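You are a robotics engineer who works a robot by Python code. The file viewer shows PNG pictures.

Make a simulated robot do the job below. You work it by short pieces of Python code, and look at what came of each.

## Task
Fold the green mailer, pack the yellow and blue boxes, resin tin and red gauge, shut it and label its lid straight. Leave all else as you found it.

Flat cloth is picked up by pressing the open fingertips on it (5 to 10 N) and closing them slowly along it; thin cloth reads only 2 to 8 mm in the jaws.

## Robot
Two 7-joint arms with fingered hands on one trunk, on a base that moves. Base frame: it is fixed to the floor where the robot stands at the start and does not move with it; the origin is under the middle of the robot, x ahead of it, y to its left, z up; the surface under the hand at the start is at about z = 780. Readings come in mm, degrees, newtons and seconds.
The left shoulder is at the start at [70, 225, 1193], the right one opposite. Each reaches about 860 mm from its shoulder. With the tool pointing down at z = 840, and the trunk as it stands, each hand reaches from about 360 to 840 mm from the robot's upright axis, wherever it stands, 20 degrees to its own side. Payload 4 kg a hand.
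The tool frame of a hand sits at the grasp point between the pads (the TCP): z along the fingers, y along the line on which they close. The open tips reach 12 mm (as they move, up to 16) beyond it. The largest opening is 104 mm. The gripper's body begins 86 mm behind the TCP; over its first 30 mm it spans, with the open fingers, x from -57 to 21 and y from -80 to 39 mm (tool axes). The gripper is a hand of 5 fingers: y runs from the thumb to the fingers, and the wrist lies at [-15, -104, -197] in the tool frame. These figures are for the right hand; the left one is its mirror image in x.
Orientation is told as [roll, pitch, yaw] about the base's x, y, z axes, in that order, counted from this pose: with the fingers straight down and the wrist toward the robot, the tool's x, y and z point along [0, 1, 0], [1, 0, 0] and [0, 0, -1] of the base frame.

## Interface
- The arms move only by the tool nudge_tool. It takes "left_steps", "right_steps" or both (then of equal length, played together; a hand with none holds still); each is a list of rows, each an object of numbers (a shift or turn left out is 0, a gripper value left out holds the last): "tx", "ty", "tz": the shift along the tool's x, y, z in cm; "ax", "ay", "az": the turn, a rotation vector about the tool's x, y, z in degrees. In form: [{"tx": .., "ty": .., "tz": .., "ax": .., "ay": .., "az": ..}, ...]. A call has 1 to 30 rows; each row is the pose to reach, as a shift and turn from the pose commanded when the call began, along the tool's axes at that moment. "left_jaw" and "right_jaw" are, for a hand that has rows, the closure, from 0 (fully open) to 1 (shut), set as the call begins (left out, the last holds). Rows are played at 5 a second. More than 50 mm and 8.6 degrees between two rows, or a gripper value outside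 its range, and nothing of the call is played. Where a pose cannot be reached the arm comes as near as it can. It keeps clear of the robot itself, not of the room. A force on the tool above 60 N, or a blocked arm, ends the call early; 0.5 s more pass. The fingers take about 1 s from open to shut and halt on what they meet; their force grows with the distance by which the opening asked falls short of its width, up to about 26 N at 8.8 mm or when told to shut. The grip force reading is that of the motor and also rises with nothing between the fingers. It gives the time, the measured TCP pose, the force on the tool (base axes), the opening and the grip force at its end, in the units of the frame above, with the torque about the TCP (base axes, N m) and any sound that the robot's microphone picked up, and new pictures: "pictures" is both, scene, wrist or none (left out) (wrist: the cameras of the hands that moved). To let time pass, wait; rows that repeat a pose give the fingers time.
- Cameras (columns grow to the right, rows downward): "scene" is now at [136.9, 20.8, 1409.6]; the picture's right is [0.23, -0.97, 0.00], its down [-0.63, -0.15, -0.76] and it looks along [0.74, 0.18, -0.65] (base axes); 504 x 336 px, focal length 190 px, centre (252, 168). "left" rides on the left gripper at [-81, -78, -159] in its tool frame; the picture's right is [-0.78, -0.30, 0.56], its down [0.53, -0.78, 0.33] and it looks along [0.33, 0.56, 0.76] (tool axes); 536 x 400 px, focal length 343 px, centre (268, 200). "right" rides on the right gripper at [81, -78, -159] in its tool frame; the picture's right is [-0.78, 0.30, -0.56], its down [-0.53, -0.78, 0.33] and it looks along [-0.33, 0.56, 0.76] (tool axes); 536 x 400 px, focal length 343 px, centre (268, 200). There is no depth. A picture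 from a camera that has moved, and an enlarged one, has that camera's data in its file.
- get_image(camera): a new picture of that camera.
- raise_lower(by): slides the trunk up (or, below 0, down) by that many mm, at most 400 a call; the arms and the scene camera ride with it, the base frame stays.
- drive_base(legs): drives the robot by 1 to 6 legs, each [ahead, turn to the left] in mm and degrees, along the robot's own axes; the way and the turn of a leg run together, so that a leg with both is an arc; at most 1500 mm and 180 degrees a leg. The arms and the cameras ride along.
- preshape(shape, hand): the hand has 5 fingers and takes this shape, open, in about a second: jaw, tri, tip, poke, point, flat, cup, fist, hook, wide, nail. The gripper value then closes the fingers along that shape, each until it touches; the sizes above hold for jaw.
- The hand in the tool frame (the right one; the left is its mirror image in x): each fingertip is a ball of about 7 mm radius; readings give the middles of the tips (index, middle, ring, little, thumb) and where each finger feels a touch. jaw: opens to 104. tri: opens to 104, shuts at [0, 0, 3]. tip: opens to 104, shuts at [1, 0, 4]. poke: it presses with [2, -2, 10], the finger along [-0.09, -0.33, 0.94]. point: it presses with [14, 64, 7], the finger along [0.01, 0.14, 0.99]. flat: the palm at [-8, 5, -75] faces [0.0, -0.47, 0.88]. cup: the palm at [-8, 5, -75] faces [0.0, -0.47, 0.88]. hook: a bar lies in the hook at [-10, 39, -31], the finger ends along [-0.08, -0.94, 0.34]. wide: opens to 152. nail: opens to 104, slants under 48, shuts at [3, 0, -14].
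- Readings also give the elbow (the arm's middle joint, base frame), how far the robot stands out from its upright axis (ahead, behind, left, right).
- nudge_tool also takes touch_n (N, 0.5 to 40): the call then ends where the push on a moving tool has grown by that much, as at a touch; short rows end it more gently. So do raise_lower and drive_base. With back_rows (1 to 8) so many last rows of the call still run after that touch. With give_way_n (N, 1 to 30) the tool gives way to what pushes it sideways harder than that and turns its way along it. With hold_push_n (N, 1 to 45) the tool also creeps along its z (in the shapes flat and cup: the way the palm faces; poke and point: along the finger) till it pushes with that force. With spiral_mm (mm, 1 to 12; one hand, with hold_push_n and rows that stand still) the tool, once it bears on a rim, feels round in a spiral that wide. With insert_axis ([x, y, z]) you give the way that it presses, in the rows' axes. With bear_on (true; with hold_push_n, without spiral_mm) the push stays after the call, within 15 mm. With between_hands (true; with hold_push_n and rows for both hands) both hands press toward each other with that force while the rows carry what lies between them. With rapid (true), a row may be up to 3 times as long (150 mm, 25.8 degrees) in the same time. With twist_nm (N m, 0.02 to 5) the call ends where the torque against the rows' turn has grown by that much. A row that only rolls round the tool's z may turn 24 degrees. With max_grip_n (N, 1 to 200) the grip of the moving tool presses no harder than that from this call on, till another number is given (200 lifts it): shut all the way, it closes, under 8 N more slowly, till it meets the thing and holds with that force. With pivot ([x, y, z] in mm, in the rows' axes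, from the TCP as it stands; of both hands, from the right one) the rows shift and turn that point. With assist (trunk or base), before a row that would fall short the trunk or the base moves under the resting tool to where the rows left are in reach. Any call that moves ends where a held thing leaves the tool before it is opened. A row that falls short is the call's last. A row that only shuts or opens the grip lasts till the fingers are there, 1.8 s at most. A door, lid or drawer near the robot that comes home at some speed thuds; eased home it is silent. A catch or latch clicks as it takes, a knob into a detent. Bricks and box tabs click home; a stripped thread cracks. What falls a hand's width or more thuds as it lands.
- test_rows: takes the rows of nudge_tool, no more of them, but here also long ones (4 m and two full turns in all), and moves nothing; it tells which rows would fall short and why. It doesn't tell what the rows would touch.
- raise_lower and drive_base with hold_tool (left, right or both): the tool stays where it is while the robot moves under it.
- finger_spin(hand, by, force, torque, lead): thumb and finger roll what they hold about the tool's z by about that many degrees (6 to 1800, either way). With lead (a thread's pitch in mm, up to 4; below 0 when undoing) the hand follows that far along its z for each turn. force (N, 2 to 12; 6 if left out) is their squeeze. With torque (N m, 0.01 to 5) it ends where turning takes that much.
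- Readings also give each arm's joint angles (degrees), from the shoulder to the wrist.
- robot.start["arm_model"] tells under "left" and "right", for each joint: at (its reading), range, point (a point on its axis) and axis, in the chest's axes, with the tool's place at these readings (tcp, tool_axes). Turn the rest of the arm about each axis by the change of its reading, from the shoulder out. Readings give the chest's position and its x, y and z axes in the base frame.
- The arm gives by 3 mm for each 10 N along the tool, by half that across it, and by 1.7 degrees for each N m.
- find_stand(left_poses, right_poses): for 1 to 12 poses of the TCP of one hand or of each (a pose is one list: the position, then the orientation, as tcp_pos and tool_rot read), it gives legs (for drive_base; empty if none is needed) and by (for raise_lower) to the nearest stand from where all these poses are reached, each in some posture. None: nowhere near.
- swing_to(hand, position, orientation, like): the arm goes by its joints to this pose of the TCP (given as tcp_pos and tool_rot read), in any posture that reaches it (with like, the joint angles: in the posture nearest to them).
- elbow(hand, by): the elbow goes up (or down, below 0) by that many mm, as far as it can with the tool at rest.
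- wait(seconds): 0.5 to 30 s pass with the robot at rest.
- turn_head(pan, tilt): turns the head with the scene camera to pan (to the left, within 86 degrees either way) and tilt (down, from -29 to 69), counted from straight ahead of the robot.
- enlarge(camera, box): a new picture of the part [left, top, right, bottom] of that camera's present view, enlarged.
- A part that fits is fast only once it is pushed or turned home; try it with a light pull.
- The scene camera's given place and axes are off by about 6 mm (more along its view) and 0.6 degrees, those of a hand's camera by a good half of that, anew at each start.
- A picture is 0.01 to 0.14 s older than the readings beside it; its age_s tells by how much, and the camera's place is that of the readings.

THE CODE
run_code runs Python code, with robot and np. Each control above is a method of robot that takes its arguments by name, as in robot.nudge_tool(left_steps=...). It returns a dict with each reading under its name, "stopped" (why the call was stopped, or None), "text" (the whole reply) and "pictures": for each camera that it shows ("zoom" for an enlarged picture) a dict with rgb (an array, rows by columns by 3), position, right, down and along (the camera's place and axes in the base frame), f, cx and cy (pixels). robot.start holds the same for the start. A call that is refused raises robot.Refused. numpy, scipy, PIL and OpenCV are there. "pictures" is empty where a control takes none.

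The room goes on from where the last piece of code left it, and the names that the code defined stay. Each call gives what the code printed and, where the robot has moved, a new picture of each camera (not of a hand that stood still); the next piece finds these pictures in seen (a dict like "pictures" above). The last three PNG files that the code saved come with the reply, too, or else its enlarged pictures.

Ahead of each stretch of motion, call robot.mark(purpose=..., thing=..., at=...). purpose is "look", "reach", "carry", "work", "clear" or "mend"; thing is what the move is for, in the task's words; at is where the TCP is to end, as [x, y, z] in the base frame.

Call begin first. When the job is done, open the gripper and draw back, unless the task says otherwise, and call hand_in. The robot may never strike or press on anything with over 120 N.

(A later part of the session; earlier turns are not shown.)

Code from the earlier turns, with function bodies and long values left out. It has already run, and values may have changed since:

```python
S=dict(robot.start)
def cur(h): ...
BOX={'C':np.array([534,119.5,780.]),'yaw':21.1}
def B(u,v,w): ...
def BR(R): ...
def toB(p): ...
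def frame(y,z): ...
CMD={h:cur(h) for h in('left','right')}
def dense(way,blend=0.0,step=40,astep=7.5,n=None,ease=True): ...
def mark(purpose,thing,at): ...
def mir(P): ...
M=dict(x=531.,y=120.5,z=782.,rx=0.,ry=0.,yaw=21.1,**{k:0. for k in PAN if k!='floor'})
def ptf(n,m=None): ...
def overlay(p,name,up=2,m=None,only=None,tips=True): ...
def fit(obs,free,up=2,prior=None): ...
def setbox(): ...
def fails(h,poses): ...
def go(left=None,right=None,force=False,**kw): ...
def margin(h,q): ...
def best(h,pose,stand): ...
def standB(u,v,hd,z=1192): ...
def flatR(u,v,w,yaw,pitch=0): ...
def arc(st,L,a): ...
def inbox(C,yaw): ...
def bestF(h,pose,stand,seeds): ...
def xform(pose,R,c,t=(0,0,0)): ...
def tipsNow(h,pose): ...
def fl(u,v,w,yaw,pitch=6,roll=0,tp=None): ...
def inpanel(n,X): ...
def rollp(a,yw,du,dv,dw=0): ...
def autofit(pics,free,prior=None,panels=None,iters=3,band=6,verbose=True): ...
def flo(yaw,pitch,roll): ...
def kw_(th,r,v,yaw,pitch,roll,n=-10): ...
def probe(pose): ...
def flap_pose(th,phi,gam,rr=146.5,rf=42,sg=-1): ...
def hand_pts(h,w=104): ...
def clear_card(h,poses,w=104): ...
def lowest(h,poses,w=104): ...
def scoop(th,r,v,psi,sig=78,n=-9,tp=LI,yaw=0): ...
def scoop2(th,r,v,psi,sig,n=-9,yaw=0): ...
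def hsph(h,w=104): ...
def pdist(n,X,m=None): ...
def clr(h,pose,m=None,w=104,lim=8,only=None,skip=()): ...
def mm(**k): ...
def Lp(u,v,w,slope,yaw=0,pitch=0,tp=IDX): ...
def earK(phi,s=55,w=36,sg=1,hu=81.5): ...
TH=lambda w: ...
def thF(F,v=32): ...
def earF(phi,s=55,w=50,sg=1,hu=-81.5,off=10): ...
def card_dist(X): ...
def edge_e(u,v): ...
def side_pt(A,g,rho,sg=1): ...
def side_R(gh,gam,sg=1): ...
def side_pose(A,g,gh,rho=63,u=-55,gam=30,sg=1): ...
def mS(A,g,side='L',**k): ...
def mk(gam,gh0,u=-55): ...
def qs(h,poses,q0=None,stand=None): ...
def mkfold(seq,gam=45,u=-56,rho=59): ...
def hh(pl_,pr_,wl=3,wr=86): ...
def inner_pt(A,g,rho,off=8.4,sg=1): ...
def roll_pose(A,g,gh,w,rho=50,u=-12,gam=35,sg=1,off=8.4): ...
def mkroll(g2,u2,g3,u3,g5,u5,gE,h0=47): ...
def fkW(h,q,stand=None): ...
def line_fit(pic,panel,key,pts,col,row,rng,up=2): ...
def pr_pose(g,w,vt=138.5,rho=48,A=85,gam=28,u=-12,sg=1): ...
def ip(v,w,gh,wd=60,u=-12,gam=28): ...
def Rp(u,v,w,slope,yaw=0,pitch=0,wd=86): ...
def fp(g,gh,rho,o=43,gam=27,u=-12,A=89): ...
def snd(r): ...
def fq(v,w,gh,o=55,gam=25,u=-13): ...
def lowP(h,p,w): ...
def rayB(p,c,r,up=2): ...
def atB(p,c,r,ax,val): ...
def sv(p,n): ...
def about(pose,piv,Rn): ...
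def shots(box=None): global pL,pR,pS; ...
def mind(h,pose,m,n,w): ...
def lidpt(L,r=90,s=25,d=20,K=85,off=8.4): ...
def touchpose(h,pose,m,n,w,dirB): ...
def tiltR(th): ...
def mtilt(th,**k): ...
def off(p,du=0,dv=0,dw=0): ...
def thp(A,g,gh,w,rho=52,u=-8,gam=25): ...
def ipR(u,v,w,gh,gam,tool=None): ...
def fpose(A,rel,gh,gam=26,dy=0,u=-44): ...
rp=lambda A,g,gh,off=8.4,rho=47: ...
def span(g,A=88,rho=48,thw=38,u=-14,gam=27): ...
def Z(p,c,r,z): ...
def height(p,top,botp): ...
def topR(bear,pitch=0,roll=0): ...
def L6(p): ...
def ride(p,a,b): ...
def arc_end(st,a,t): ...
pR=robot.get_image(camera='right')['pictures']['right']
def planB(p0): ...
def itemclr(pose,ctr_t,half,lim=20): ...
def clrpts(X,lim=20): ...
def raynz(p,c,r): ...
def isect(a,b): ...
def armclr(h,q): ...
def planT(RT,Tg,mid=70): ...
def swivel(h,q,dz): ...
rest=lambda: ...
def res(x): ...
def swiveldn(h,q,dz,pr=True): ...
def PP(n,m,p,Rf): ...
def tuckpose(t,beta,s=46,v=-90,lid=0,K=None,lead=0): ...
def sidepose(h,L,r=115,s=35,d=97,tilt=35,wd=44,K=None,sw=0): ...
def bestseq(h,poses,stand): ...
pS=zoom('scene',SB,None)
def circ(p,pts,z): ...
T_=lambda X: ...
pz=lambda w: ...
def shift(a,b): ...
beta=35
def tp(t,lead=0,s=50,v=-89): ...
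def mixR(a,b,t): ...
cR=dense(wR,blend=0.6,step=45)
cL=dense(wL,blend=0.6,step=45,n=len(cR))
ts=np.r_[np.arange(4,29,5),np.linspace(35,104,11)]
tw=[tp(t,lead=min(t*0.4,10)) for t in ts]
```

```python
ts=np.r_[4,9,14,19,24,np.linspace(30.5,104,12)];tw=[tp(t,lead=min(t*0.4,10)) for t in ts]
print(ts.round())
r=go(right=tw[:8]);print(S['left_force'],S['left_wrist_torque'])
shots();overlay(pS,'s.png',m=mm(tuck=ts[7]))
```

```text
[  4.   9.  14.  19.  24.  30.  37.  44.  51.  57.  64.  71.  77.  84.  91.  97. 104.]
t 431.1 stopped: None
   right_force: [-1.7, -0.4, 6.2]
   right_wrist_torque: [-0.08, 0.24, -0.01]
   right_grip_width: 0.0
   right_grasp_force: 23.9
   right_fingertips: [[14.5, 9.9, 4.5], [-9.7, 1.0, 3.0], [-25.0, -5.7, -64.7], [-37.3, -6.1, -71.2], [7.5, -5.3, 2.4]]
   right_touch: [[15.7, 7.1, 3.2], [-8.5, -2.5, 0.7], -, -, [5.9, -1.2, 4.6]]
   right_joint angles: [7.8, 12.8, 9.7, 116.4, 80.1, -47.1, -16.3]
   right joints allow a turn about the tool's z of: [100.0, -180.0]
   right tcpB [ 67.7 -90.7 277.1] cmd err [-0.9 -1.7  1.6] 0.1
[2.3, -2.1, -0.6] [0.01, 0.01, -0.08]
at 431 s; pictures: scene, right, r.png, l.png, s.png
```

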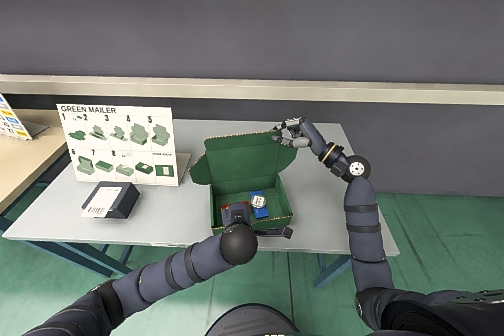

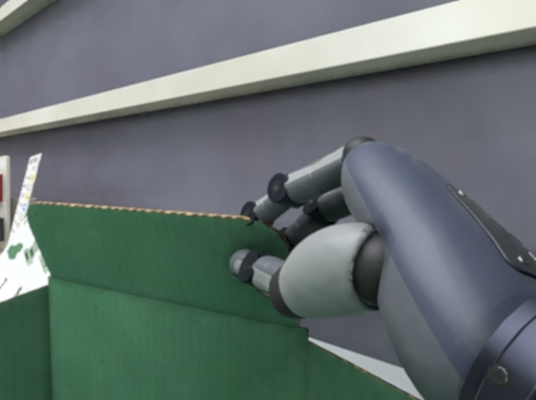

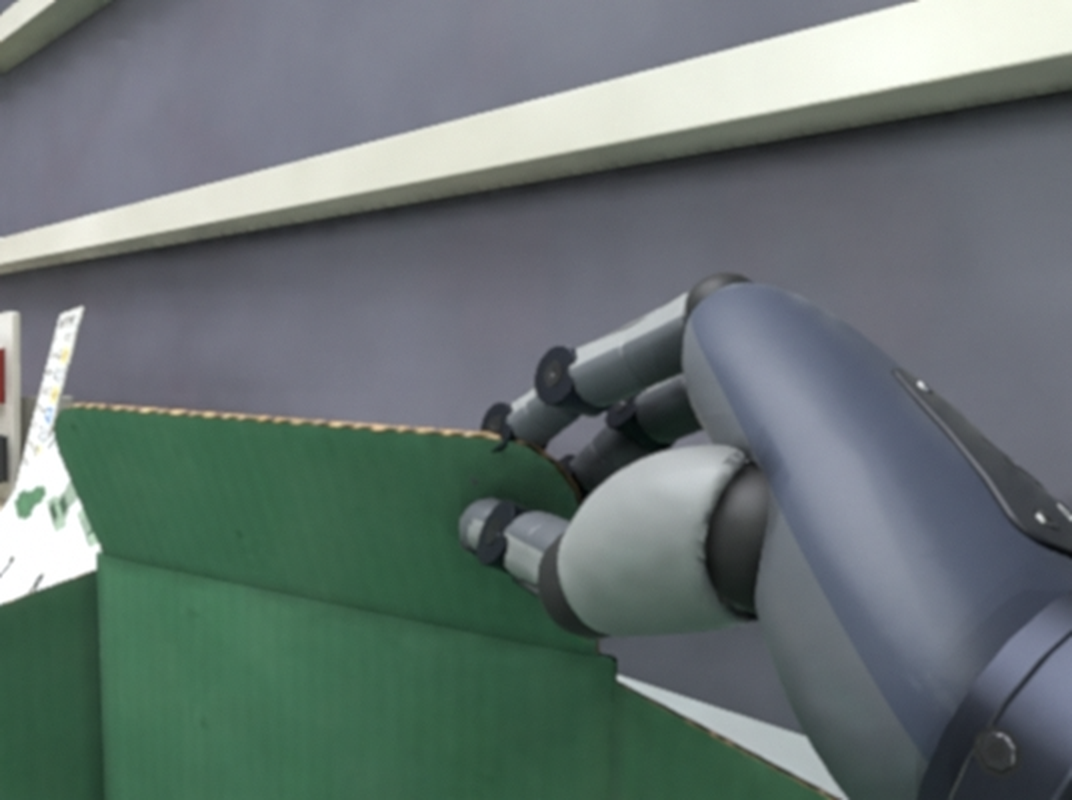

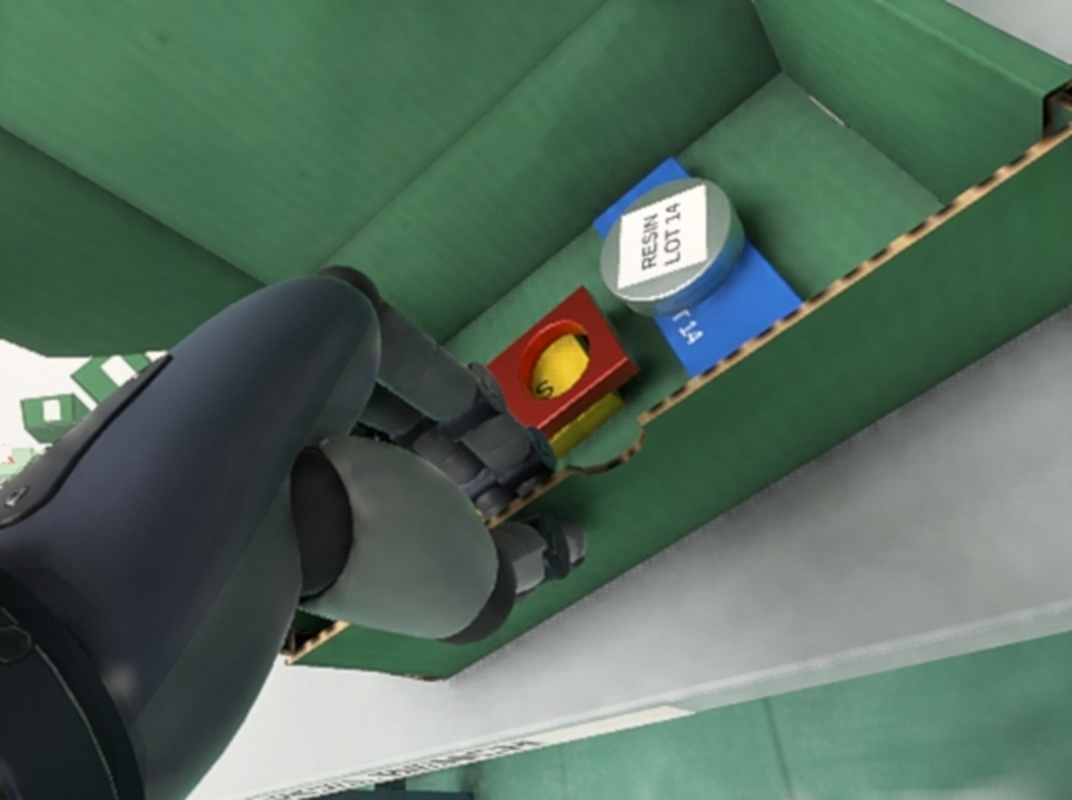

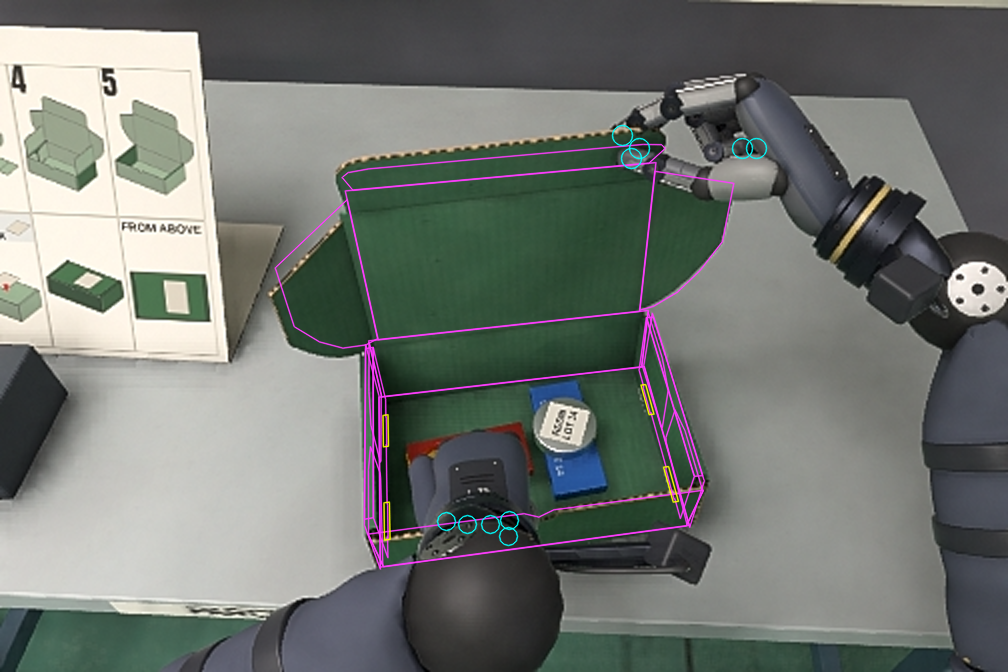

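```python
fit([(pS,'tuck',(388,90,0),362,159),(pS,'lid',(318,115.5,0),343,214),(pS,'dL',(287.5,183,0),272,294),(pS,'tuck',(388,-90,0),638,128),
     (pR,'lid',(318,-115.5,1.4),616,658),(pR,'lid',(318,115.5,1.4),98,555),(pR,'tuck',(388,90,0),78,405),(pR,'dR',(310,-115.5,0),617,677),
     (pS,'F',(-158.5,123.5,0),365,539),(pS,'F',(-158.5,-123.5,0),707,481),(pS,'floor',(81.5,-118,1.4),637,367),(pS,'floor',(81.5,118,1.4),382,397)],['x','y','yaw','K','lid','tuck','dL'],prior={'K':0.3})
R_,t_=ptf('tuck');print(((tipsNow('right',cur('right'))@BR(np.eye(3)).T+BOX['C']-t_)@R_).round(1))
overlay(pS,'s.png');overlay(pR,'r.png')
```

```text
{'x': 535.3, 'y': 144.6, 'yaw': 24.3, 'K': 88.4, 'lid': 2.6, 'tuck': 20.6, 'dL': 40.0} res mm [1.7 3.5 0.5 1.2 2.  1.9 2.3 3.5 3.5 4.5 5.4 2.3]
[[ 373.7  -81.7   -3.4]
 [ 352.9  -97.    -4.1]
 [ 373.7 -160.5   15.9]
 [ 368.1 -173.    13.5]
 [ 362.6  -87.2    8. ]]
at 431 s; pictures: s.png, r.png
```

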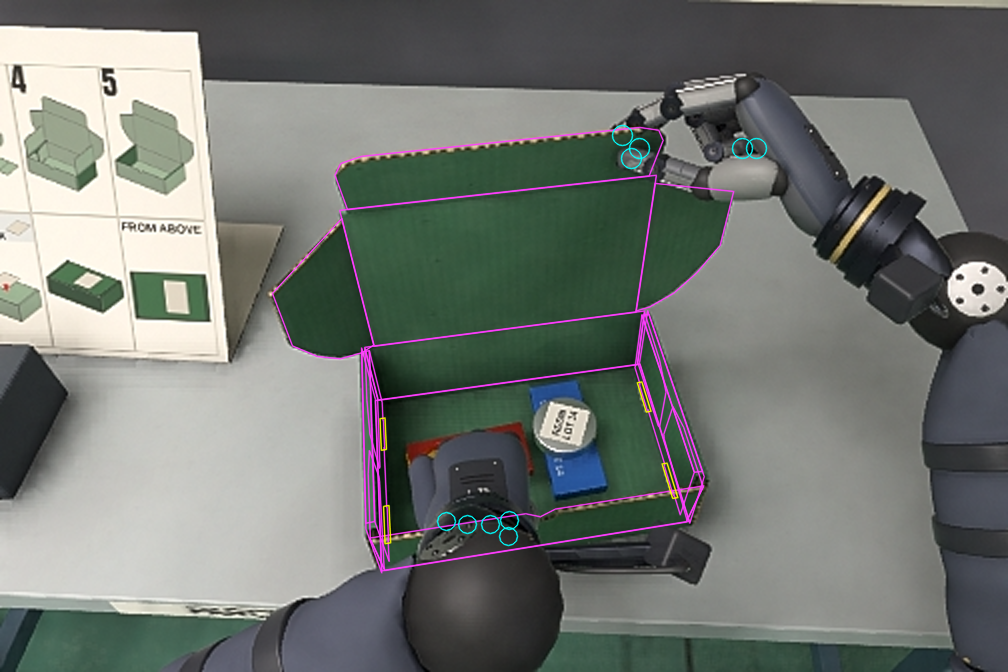

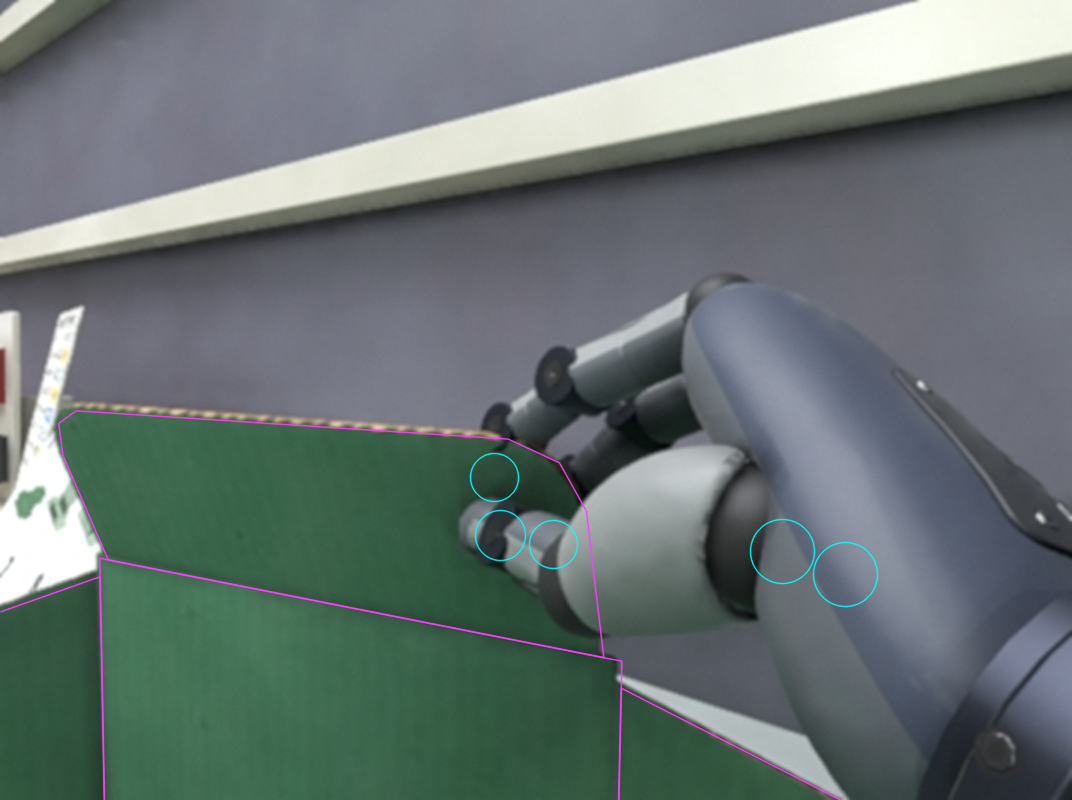

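```python
Mo=mm(x=535.644,y=143.509,yaw=22.816,K=85.66,lid=0)
def tp2(t,lead=0,s=50,v=-89):
    b=np.radians(beta);m=dict(Mo,tuck=t+lead)
    R=PP('tuck',m,[318+s,v,0],frame([0,0,-1],[-np.sin(b),np.cos(b),0]))[1]
    return PP('tuck',dict(Mo,tuck=t),[318+s,v,0],np.eye(3))[0],R
print(tp2(ts[7],10)[0]-tw[7][0])
ts2=np.linspace(ts[7],108,10)[1:];tw2=[tp2(t,lead=np.interp(t,[50,108],[10,0])) for t in ts2]
r=go(right=tw2[:5]);print(S['left_force'],S['left_wrist_torque'])
if not r['stopped'] and np.linalg.norm(S['right_force'])<20:
    r=go(right=tw2[5:]);print(S['left_force'],S['left_wrist_torque'])
shots();overlay(pS,'s.png',m=dict(Mo,tuck=100))
```

```text
[0. 0. 0.]
t 432.6 stopped: None
   right_force: [-1.9, 0.1, 7.3]
   right_wrist_torque: [0.02, 0.03, -0.02]
   right_grip_width: 0.0
   right_grasp_force: 23.8
   right_fingertips: [[7.8, 8.7, 4.5], [-9.1, 5.9, 3.8], [-25.0, -5.7, -64.7], [-37.3, -6.1, -71.2], [2.5, -3.7, 3.1]]
   right_touch: [[9.6, 4.0, 3.9], [-8.3, 2.8, 4.4], -, -, [2.8, -0.2, 2.9]]
   right_joint angles: [3.3, 8.5, 9.7, 103.0, 124.4, -51.5, -82.3]
   right joints allow a turn about the tool's z of: [90.0, -140.0]
   right tcpB [ 52.2 -88.7 254.4] cmd err [0.3 0.3 4.6] 0.6
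[0.2, 0.5, 0.2] [0.02, -0.02, -0.12]
t 433.9 stopped: None
   right_force: [-1.8, 1.0, 4.8]
   right_wrist_torque: [0.02, 0.03, 0.0]
   right_grip_width: 0.0
   right_grasp_force: 23.7
   right_fingertips: [[7.6, 7.6, 2.8], [-7.4, 5.9, 4.7], [-25.0, -5.7, -64.7], [-37.3, -6.1, -71.2], [-0.1, -4.8, 3.7]]
   right_touch: [[7.6, 2.5, 2.4], [-8.5, 2.2, 4.3], -, -, [-0.1, -1.1, 3.4]]
   right_joint angles: [10.3, 3.9, 12.4, 83.6, 136.1, -76.4, -112.6]
   right joints allow a turn about the tool's z of: [130.0, -90.0]
   right tcpB [ 51.5 -88.4 226.3] cmd err [-0.1  0.6  1.1] 0.8
[0.5, -0.4, 0.6] [0.03, 0.0, -0.11]
at 434 s; pictures: scene, right, r.png, l.png, s.png
```

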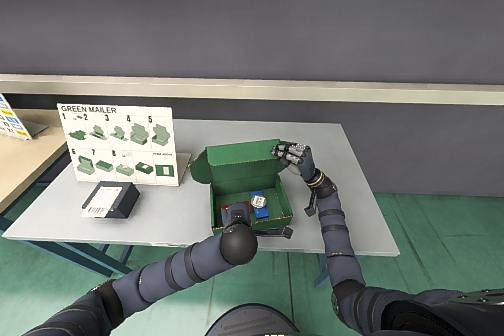

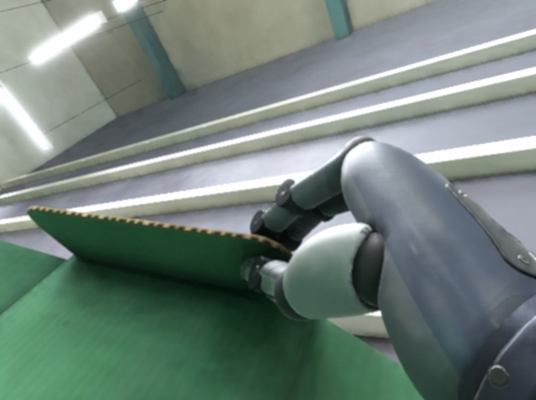

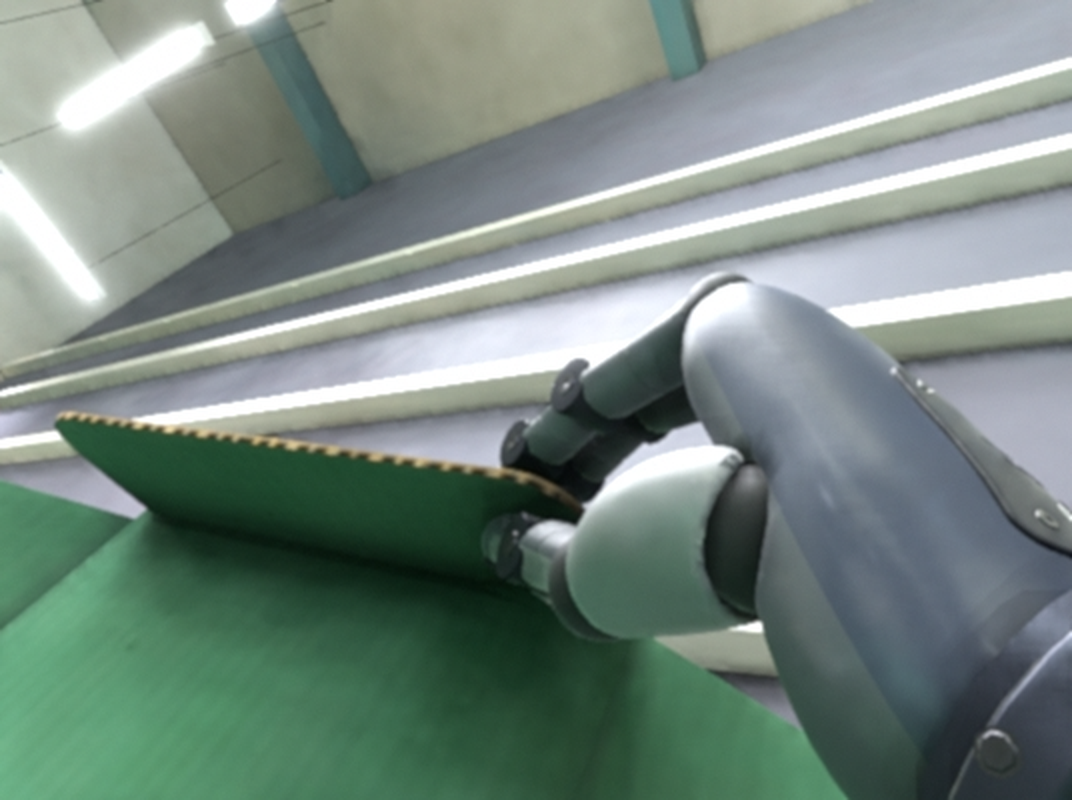

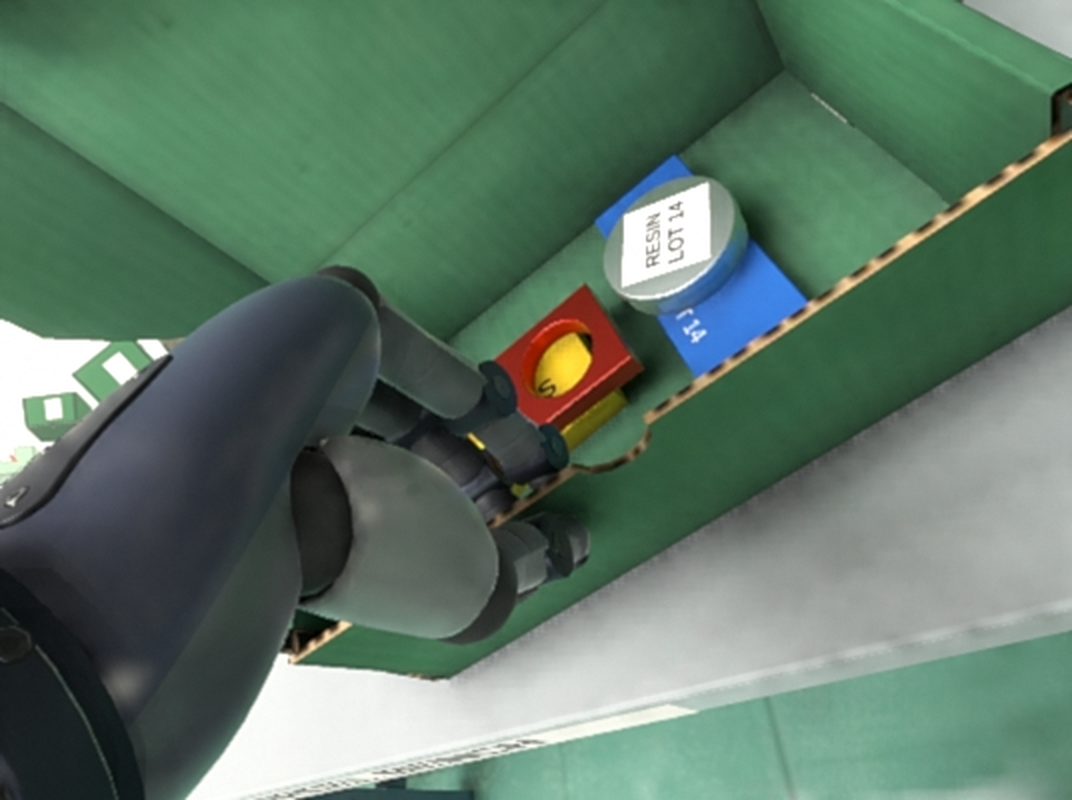

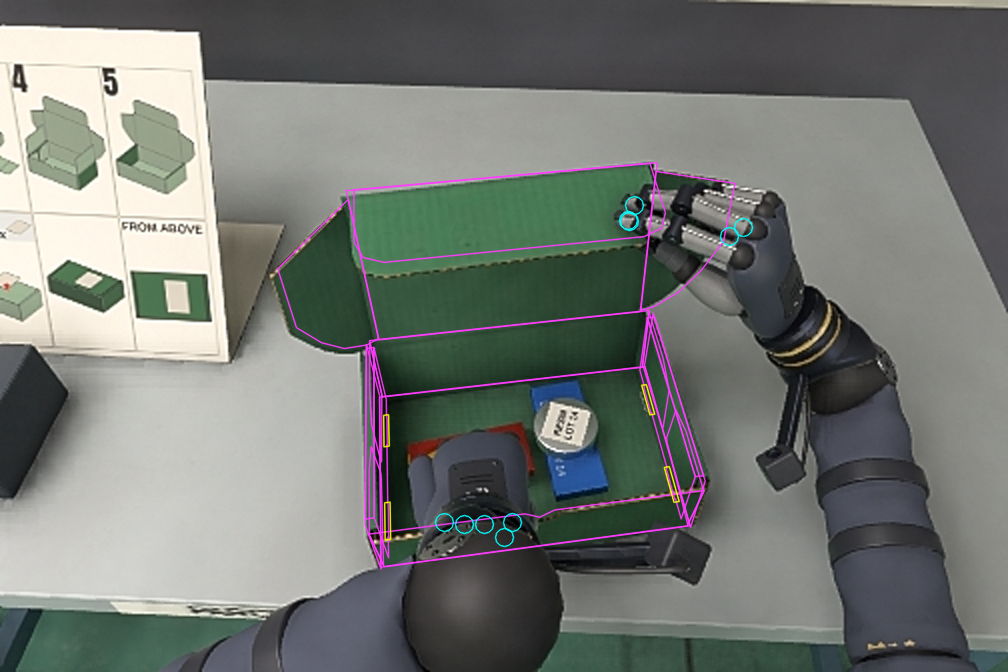

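```python
M.update(x=535.4,y=144.2,yaw=23.5,K=86,lid=0,tuck=100)
fit([(pS,'tuck',(388,90,0),386,276),(pS,'lid',(318,115.5,0),346,196),(pS,'dL',(287.5,183,0),272,276),(pS,'lid',(318,-115.5,0),654,165),
     (pS,'F',(-158.5,123.5,0),366,539),(pS,'F',(-158.5,-123.5,0),708,481),(pS,'floor',(81.5,-118,1.4),638,367),(pS,'floor',(81.5,118,1.4),383,397)],['x','y','yaw','K','lid','tuck','dL'],prior={'K':0.3})
setbox()
WD=50
def sp(h,L,d,r=105,s=44,tilt=35,wd=WD,K=None): return sidepose(h,L,r=r,s=s,d=d,tilt=tilt,wd=wd,K=K)
FR=sp('right',0,-22);FL=sp('left',0,20)
print(toB(FR[0]),toB(FL[0]))
Bp=tp2(88);Cp=(Bp[0]-Bp[1][:,2]*48,Bp[1])
wR=[CMD['right'],Bp,Cp,(B(85,-215,255),mixR(Bp[1],FR[1],0.55)),(FR[0]+BR(np.eye(3))@[12,-35,22],FR[1]),FR]
Lu=(CMD['left'][0]-CMD['left'][1][:,2]*48,CMD['left'][1])
wL=[CMD['left'],CMD['left'],Lu,(B(-55,150,150),mixR(Lu[1],FL[1],0.3)),(B(30,235,175),mixR(Lu[1],FL[1],0.7)),(FL[0]+BR(np.eye(3))@[5,40,0],FL[1]),FL]
cR=dense(wR[1:],blend=0.7,step=45,astep=7.6);cL=dense(wL[1:],blend=0.7,step=45,astep=7.6);n=max(len(cR),len(cL))
cR=dense(wR[1:],blend=0.7,step=45,n=n);cL=dense(wL[1:],blend=0.7,step=45,n=n)
m_=mm(tuck=62)
oR,w1=qs('right',[Bp]+cR);oL,w2=qs('left',cL)
for a,b,qa,qb in zip(cR,cL,oR[1:],oL): print(toB(a[0]).round(),qa.round(),clr('right',a,m_,w=WD,lim=14),'|',toB(b[0]).round(),qb.round(),clr('left',b,m_,w=WD,lim=14),clear_card('left',[b],WD))
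print(w1,w2,clr('right',Bp,m_,w=WD,lim=14))
```

```text
{'x': 535.8, 'y': 143.7, 'yaw': 24.0, 'K': 86.0, 'lid': 1.3, 'tuck': 105.7, 'dL': 37.2} res mm [0.8 2.2 0.9 0.9 4.1 4.8 4.  3. ]
[ 146.7 -136.4  178.8] [115.3 143.1 181.1]
[  36. -108.  244.] [  1.  11.  11. 101. 131. -55. -88.] tuck:I -2(388,-101) | [-89.  30.  81.] [  31.   10.  -71.  122.   -8. -107.   67.]  [291]
[  25. -132.  246.] [ -0.  15.  13. 102. 133. -56. -84.]  | [-89.  40. 109.] [  32.   12.  -67.  127.   -4. -109.   65.]  [291]
[  31. -144.  247.] [  1.  19.  12. 101. 133. -55. -76.]  | [-81.  65. 121.] [  30.   17.  -59.  131.    5. -103.   64.]  [272]
[  39. -154.  248.] [  3.  24.  10.  99. 134. -54. -68.]  | [-73.  92. 130.] [ 28.  24. -50. 134.  16. -96.  62.]  [252]
[  47. -165.  250.] [  5.  29.   8.  96. 134. -54. -61.]  | [-65. 119. 139.] [ 25.  31. -41. 134.  28. -88.  59.]  [233]
[  55. -175.  251.] [  8.  33.   6.  93. 135. -56. -54.]  | [-55. 144. 148.] [ 23.  37. -33. 132.  41. -80.  55.]  [217]
[  63. -186.  252.] [ 12.  37.   3.  88. 136. -58. -47.]  | [-43. 162. 154.] [ 22.  41. -27. 127.  53. -74.  49.]  [199]
[  71. -196.  253.] [ 17.  40.  -1.  84. 137. -61. -41.]  | [-28. 177. 158.] [ 21.  42. -23. 121.  65. -69.  43.]  [182]
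[  79. -207.  254.] [ 22.  42.  -5.  78. 138. -65. -35.]  | [-14. 191. 162.] [ 22.  43. -21. 114.  76. -67.  35.]  [165]
[  88. -212.  252.] [ 27.  43. -10.  72. 138. -70. -30.]  | [  0. 205. 166.] [ 23.  42. -19. 106.  86. -68.  27.]  [149]
[  98. -207.  245.] [ 33.  42. -14.  65. 137. -74. -26.]  | [ 15. 220. 171.] [ 25.  40. -17.  98.  94. -71.  21.]  [135]
[ 109. -201.  237.] [ 39.  40. -19.  57. 135. -79. -22.]  | [ 30. 229. 174.] [ 28.  38. -17.  89. 101. -75.  15.]  [120]
[ 120. -194.  229.] [ 45.  37. -23.  48. 134. -84. -19.]  | [ 49. 224. 176.] [ 32.  33. -17.  79. 105. -78.  12.]  [101]
[ 131. -188.  221.] [ 52.  33. -27.  35. 132. -91. -17.] dR:T 11(296,-200) | [ 70. 212. 178.] [ 36.  29. -18.  69. 108. -81.   8.]  [76]
[ 142. -181.  213.] [  66.   25.  -33.    7.  128. -102.  -22.] dR:T 11(292,-196) | [ 90. 200. 179.] [ 41.  24. -19.  56. 111. -85.   4.]  [51]
[ 152. -174.  204.] [ 59.  27. -29.  21. 126. -97. -11.]  | [109. 188. 180.] [ 47.  18. -19.  42. 113. -89.  -1.]  [31]
[ 153. -154.  190.] [ 58.  25. -26.  21. 123. -97.  -9.]  | [118. 163. 181.] [ 50.  14. -19.  34. 114. -90.  -3.]  [35]
[ 147. -136.  179.] [ 57.  23. -24.  21. 120. -96. -10.]  | [115. 143. 181.] [ 48.  13. -20.  38. 114. -88.  -2.]  [36]
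16.190536073309115 0.1772090731425202 tuck:I1 -1(388,-99)
at 434 s; pictures: none, as the robot has not moved
```

```python
FR=sp('right',0,-24,tilt=17);FL=sp('left',0,16,tilt=22)
print(toB(FR[0]),toB(FL[0]))
Bp=tp2(78);Cp=(Bp[0]-Bp[1][:,2]*46,Bp[1])
wR=[Bp,Cp,(B(90,-208,255),mixR(Bp[1],FR[1],0.62)),(FR[0]+BR(np.eye(3))@[6,-28,28],FR[1]),FR]
wL=[CMD['left'],Lu,(B(-55,150,150),mixR(Lu[1],FL[1],0.33)),(B(35,232,175),mixR(Lu[1],FL[1],0.75)),(FL[0]+BR(np.eye(3))@[3,38,0],FL[1]),FL]
n=max(len(dense(w_,step=45,astep=7.6)) for w_ in(wR,wL))
cR=dense(wR,blend=0.7,step=45,n=n);cL=dense(wL,blend=0.7,step=45,n=n)
oR,w1=qs('right',[Bp]+cR);oL,w2=qs('left',cL)
for a,b,qa,qb in zip(cR,cL,oR[1:],oL): print(toB(a[0]).round(),qa.round(),clr('right',a,m_,w=WD,lim=14),'|',toB(b[0]).round(),qb.round(),clr('left',b,m_,w=WD,lim=14),clear_card('left',[b],WD))
print(w1,w2,clr('right',Bp,m_,w=WD,lim=14))
print(fails('left',cL),fails('right',dense([CMD['right'],Bp])+cR))
# sweep and descent
for f in np.linspace(0,1,6):
    dR_=-24+f*121;dL_=16+f*81;a=sp('right',0,dR_,tilt=17+18*f);b=sp('left',0,dL_,tilt=22+13*f);m2=mm(tuck=62,dR=max(dR_,-4),dL=max(dL_,38),lid=0)
    qa=qs('right',[a],oR[-1])[0][-1];qb=qs('left',[b],oL[-1])[0][-1]
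    print(round(dR_),qa.round(),clr('right',a,m2,w=WD,lim=10),'|',round(dL_),qb.round(),clr('left',b,m2,w=WD,lim=10),clear_card('left',[b],WD))
```

```text
[ 151.8 -144.8  178.4] [121.5 150.  180.6]
[  38. -107.  255.] [ -0.  17.   8. 108. 126. -44. -75.] tuck:I 8(386,-101) | [-90.  30.  83.] [  31.   10.  -71.  122.   -8. -107.   67.]  [291]
[  29. -130.  258.] [ -2.  20.  10. 109. 128. -44. -70.]  | [-88.  42. 111.] [  31.   12.  -66.  127.   -4. -108.   65.]  [290]
[  36. -141.  258.] [ -1.  25.   9. 107. 129. -43. -62.]  | [-80.  69. 122.] [  29.   19.  -58.  132.    5. -102.   65.]  [269]
[  44. -151.  258.] [  1.  29.   8. 105. 130. -43. -55.]  | [-72.  97. 132.] [ 26.  26. -49. 135.  16. -93.  64.]  [249]
[  52. -162.  257.] [  3.  34.   6. 102. 131. -43. -48.]  | [-63. 125. 141.] [ 23.  34. -39. 135.  29. -84.  62.]  [230]
[  60. -172.  257.] [  6.  38.   3.  98. 133. -44. -41.]  | [-52. 149. 150.] [ 20.  40. -31. 133.  42. -74.  58.]  [213]
[  69. -182.  256.] [  9.  41.   1.  95. 134. -46. -35.]  | [-37. 166. 155.] [ 18.  43. -26. 127.  54. -66.  52.]  [194]
[  77. -192.  256.] [ 13.  44.  -3.  90. 136. -49. -29.]  | [-20. 181. 160.] [ 18.  45. -23. 121.  67. -60.  45.]  [175]
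[  85. -201.  255.] [ 17.  46.  -6.  85. 137. -53. -23.]  | [ -4. 196. 164.] [ 18.  45. -20. 113.  79. -57.  36.]  [158]
[  96. -204.  251.] [ 22.  46. -11.  80. 137. -56. -18.]  | [ 12. 211. 169.] [ 19.  44. -18. 105.  91. -58.  27.]  [141]
[ 109. -198.  241.] [ 28.  45. -16.  74. 137. -60. -14.]  | [ 30. 225. 173.] [ 21.  41. -17.  96. 100. -62.  20.]  [125]
[ 123. -191.  232.] [ 33.  43. -20.  67. 136. -64. -10.]  | [ 52. 223. 176.] [ 25.  37. -17.  87. 106. -65.  15.]  [103]
[ 136. -184.  222.] [ 39.  40. -24.  58. 136. -68.  -6.] dR:T 7(300,-189) | [ 80. 210. 178.] [ 30.  31. -17.  76. 110. -68.  11.]  [77]
[ 150. -176.  211.] [ 44.  37. -28.  49. 135. -74.  -3.] dR:T 12(293,-184) | [107. 196. 180.] [ 35.  25. -18.  64. 114. -72.   7.]  [46]
[ 155. -159.  193.] [ 46.  33. -30.  43. 134. -76.  -3.]  | [123. 171. 181.] [ 38.  20. -18.  56. 115. -73.   5.]  [31]
[ 152. -145.  178.] [ 44.  32. -30.  44. 134. -74.  -4.] dR:T2 14(262,-178) | [121. 150. 181.] [ 37.  19. -19.  58. 114. -71.   6.]  [42]
0.06477450534440451 0.10061647652808059 tuck:I1 10(386,-99)
None None
-24 [ 44.  32. -30.  44. 134. -74.  -4.]  | 16 [ 37.  19. -19.  58. 114. -71.   6.]  [42]
0 [ 44.  33. -30.  45. 135. -78.  -4.] dR:T 0(263,-159) | 32 [ 37.  19. -20.  60. 115. -72.   6.] dL:T 5(263,158) [54]
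24 [ 43.  34. -30.  48. 135. -80.  -3.] dR:T 0(263,-159) | 48 [ 37.  19. -20.  61. 115. -74.   7.] dL:T 0(263,159) [66]
49 [ 41.  35. -31.  51. 136. -82.  -3.] dR:T 0(263,-159) | 65 [ 37.  18. -21.  61. 115. -75.   7.] dL:T 0(263,159) [71]
73 [ 41.  34. -32.  53. 136. -83.  -2.] lid:M 6(252,-101) dR:T 0(263,-159) | 81 [ 37.  17. -22.  60. 115. -77.   6.] lid:M 3(252,95) dL:T 0(263,159) [77]
97 [ 42.  32. -33.  52. 135. -85.  -2.] lid:M -2(252,-80) dR:T 0(263,-159) | 97 [ 39.  15. -23.  58. 115. -78.   6.] lid:M -2(252,80) dL:T 0(263,159) [78]
at 434 s; pictures: scene
```

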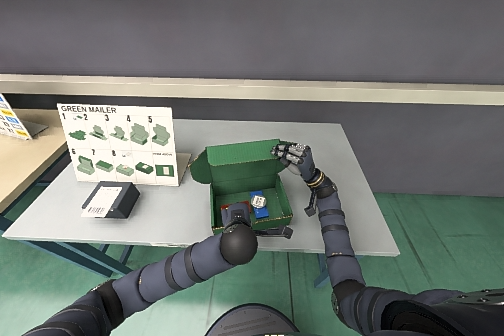

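```python
mark('clear','tuck flap of the green mailer',Cp[0])
rb=[tp2(t) for t in (102,95,88,82,78)]
r=go(left=[CMD['left']]*5,right=rb,lj=1-WD/104,rj=1-WD/104)
shots();overlay(pS,'s.png',m=mm(tuck=62))
```

```text
t 435.4 stopped: None
   left_force: [-0.6, 0.1, -0.5]
   left_wrist_torque: [0.03, 0.0, 0.02]
   left_grip_width: 48.9
   left_grasp_force: 0.1
   left_fingertips: [[-5.7, 31.3, 4.2], [11.2, 31.9, 4.1], [27.1, 31.0, -0.2], [41.7, 34.9, -13.0], [-0.2, -33.0, 3.3]]
   left_joint angles: [29.4, 11.7, -71.9, 120.3, -9.0, -103.4, 68.2]
   right_force: [-0.1, -0.5, 1.4]
   right_wrist_torque: [-0.03, 0.02, 0.0]
   right_grip_width: 51.2
   right_grasp_force: 0.1
   right_fingertips: [[8.6, 34.1, 4.4], [-8.8, 32.8, 4.0], [-25.2, -6.0, -57.2], [-36.9, -6.9, -63.6], [0.0, -33.1, 3.4]]
   right_joint angles: [1.7, 16.6, 3.9, 106.2, 127.0, -41.2, -77.1]
   left joints allow a turn about the tool's z of: [270.0, -30.0]
   right joints allow a turn about the tool's z of: [80.0, -150.0]
   left tcpB [-88.2  30.   61.7] cmd err [-0.8  0.4  0.3] 0.3
   right tcpB [ 51.4 -89.5 249.3] cmd err [ 1.1  0.7 -1.8] 0.2
at 435 s; pictures: scene, right, left, r.png, l.png, s.png
```

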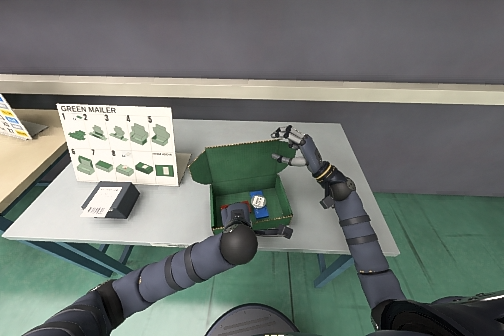

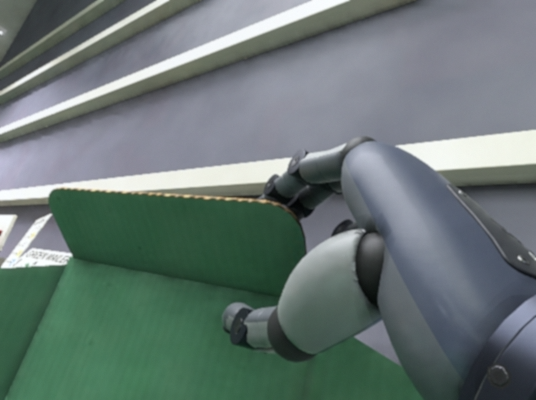

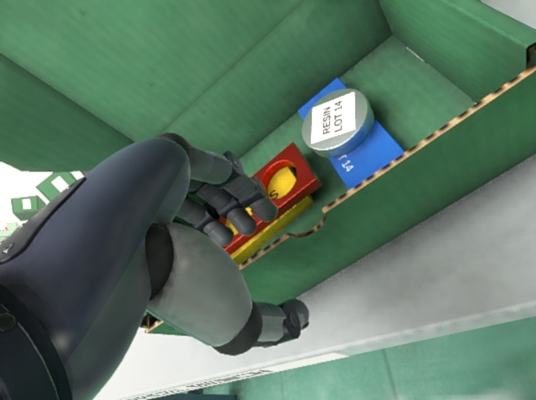

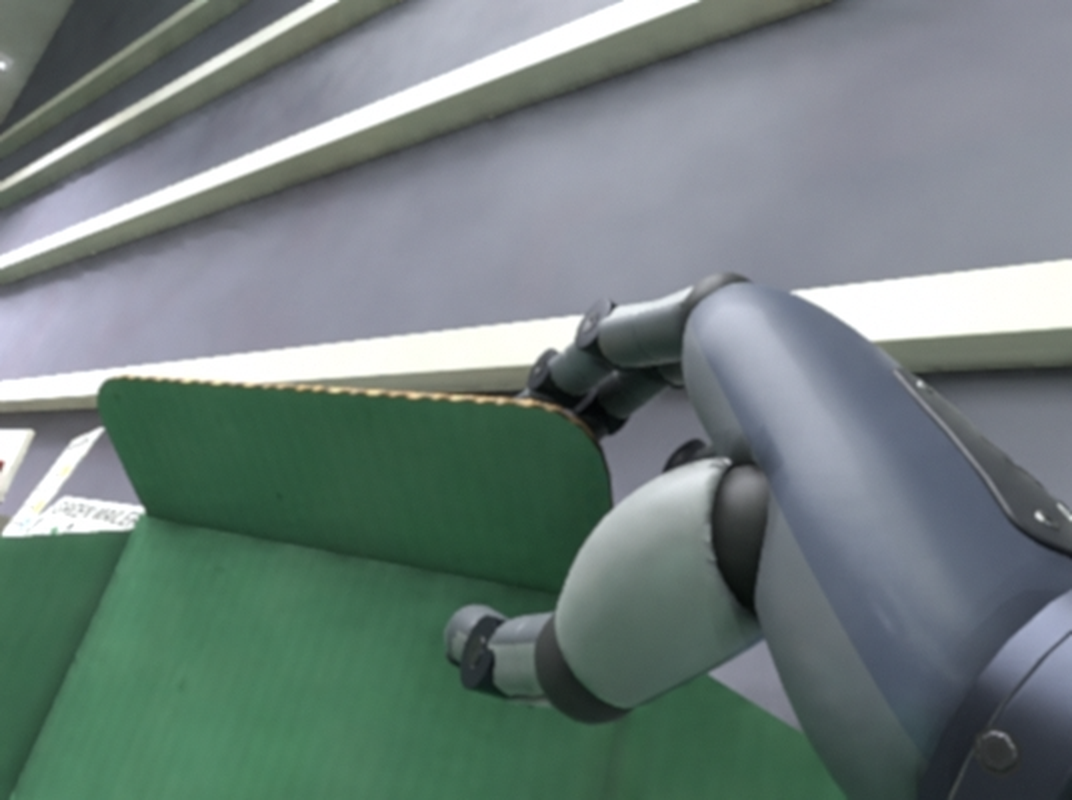

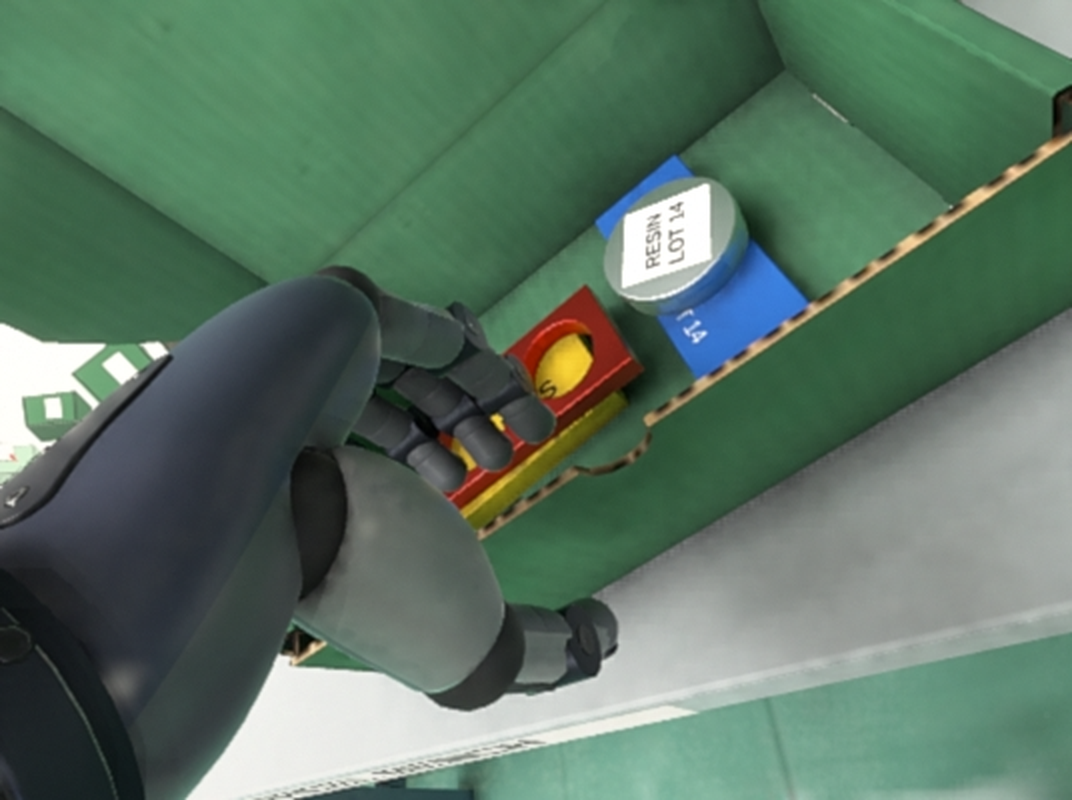

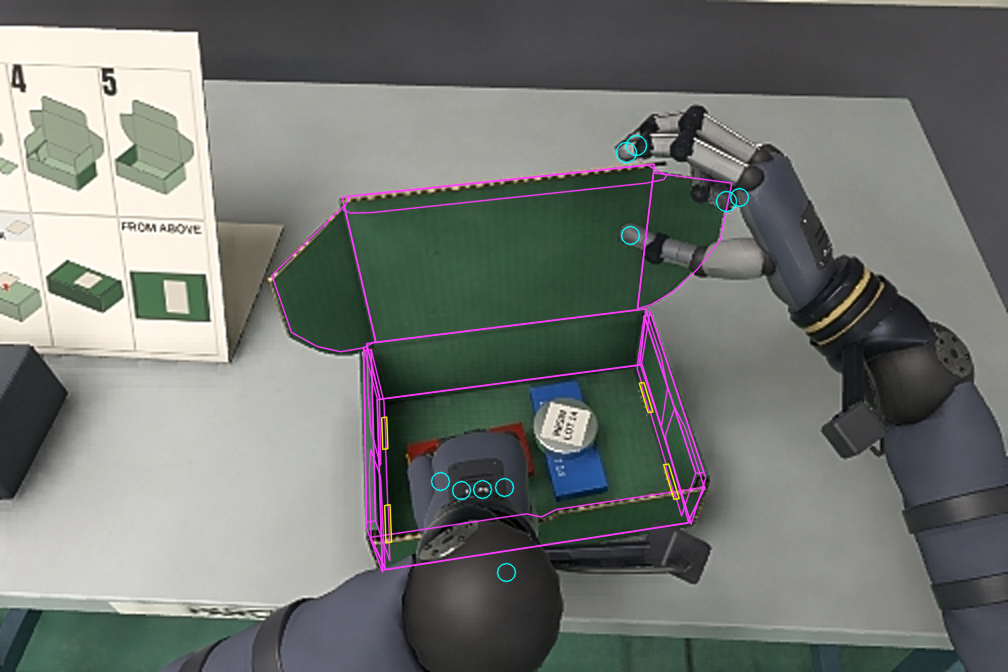

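```python
M['tuck']=54;M['lid']=1.5;m_=dict(M)
FR=sp('right',0,-24,tilt=17);FL=sp('left',0,21,tilt=20)
Cp=(Bp[0]-Bp[1][:,2]*46+Bp[1][:,1]*8,Bp[1])
wR=[Bp,Cp,(B(90,-212,258),mixR(Bp[1],FR[1],0.62)),(FR[0]+BR(np.eye(3))@[4,-38,32],FR[1]),FR]
wL=[CMD['left'],Lu,(B(-55,150,150),mixR(Lu[1],FL[1],0.33)),(B(35,230,175),mixR(Lu[1],FL[1],0.75)),(FL[0]+BR(np.eye(3))@[-2,34,0],FL[1]),FL]
n=max(len(dense(w_,step=45,astep=7.6)) for w_ in(wR,wL))
cR=dense(wR,blend=0.7,step=45,n=n);cL=dense(wL,blend=0.7,step=45,n=n)
fine=lambda w_:dense(w_,blend=0.7,step=45,n=40)
badR=[(i,clr('right',a,m_,w=WD,lim=9)) for i,a in enumerate(fine(wR))];badL=[(i,clr('left',a,m_,w=WD,lim=9)) for i,a in enumerate(fine(wL))]
badR=[b for b in badR if b[1]];badL=[b for b in badL if b[1]];print(badR,badL,min(clear_card('left',fine(wL),WD)))
if not [b for b in badR if b[0]>3] and not badL:
    mark('reach','dust flaps of the green mailer',FR[0])
    r=go(left=cL,right=cR)
    shots();overlay(pS,'s.png')
```

```text
[(0, 'tuck:I1 2(387,-98)'), (1, 'tuck:I 4(390,-103)')] [] 38
t 439.1 stopped: None
   left_force: [0.3, -0.1, -0.5]
   left_wrist_torque: [0.01, 0.02, -0.02]
   left_grip_width: 49.2
   left_grasp_force: 0.1
   left_fingertips: [[-5.7, 31.3, 4.2], [11.2, 31.9, 4.1], [27.1, 31.0, -0.2], [41.6, 35.2, -12.5], [-0.2, -33.0, 3.3]]
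   left_joint angles: [34.5, 19.1, -16.7, 63.1, 112.2, -68.6, 8.4]
   right_force: [-0.1, 0.3, -1.7]
   right_wrist_torque: [0.01, -0.02, 0.0]
   right_grip_width: 50.8
   right_grasp_force: 0.0
   right_fingertips: [[9.9, 32.4, 3.4], [-8.8, 32.8, 4.0], [-25.2, -6.7, -56.3], [-35.7, -8.0, -62.7], [0.0, -33.1, 3.4]]
   right_joint angles: [44.7, 32.0, -30.5, 44.1, 134.6, -73.8, -4.3]
   left joints allow a turn about the tool's z of: [50.0, -100.0]
   right joints allow a turn about the tool's z of: [80.0, -20.0]
   left tcpB [117.7 151.  182.8] cmd err [-0.3  0.4  1.9] 0.1
   right tcpB [ 151.9 -144.3  178.6] cmd err [0.2 0.5 0.2] 0.2
at 439 s; pictures: scene, right, left, r.png, l.png, s.png
```

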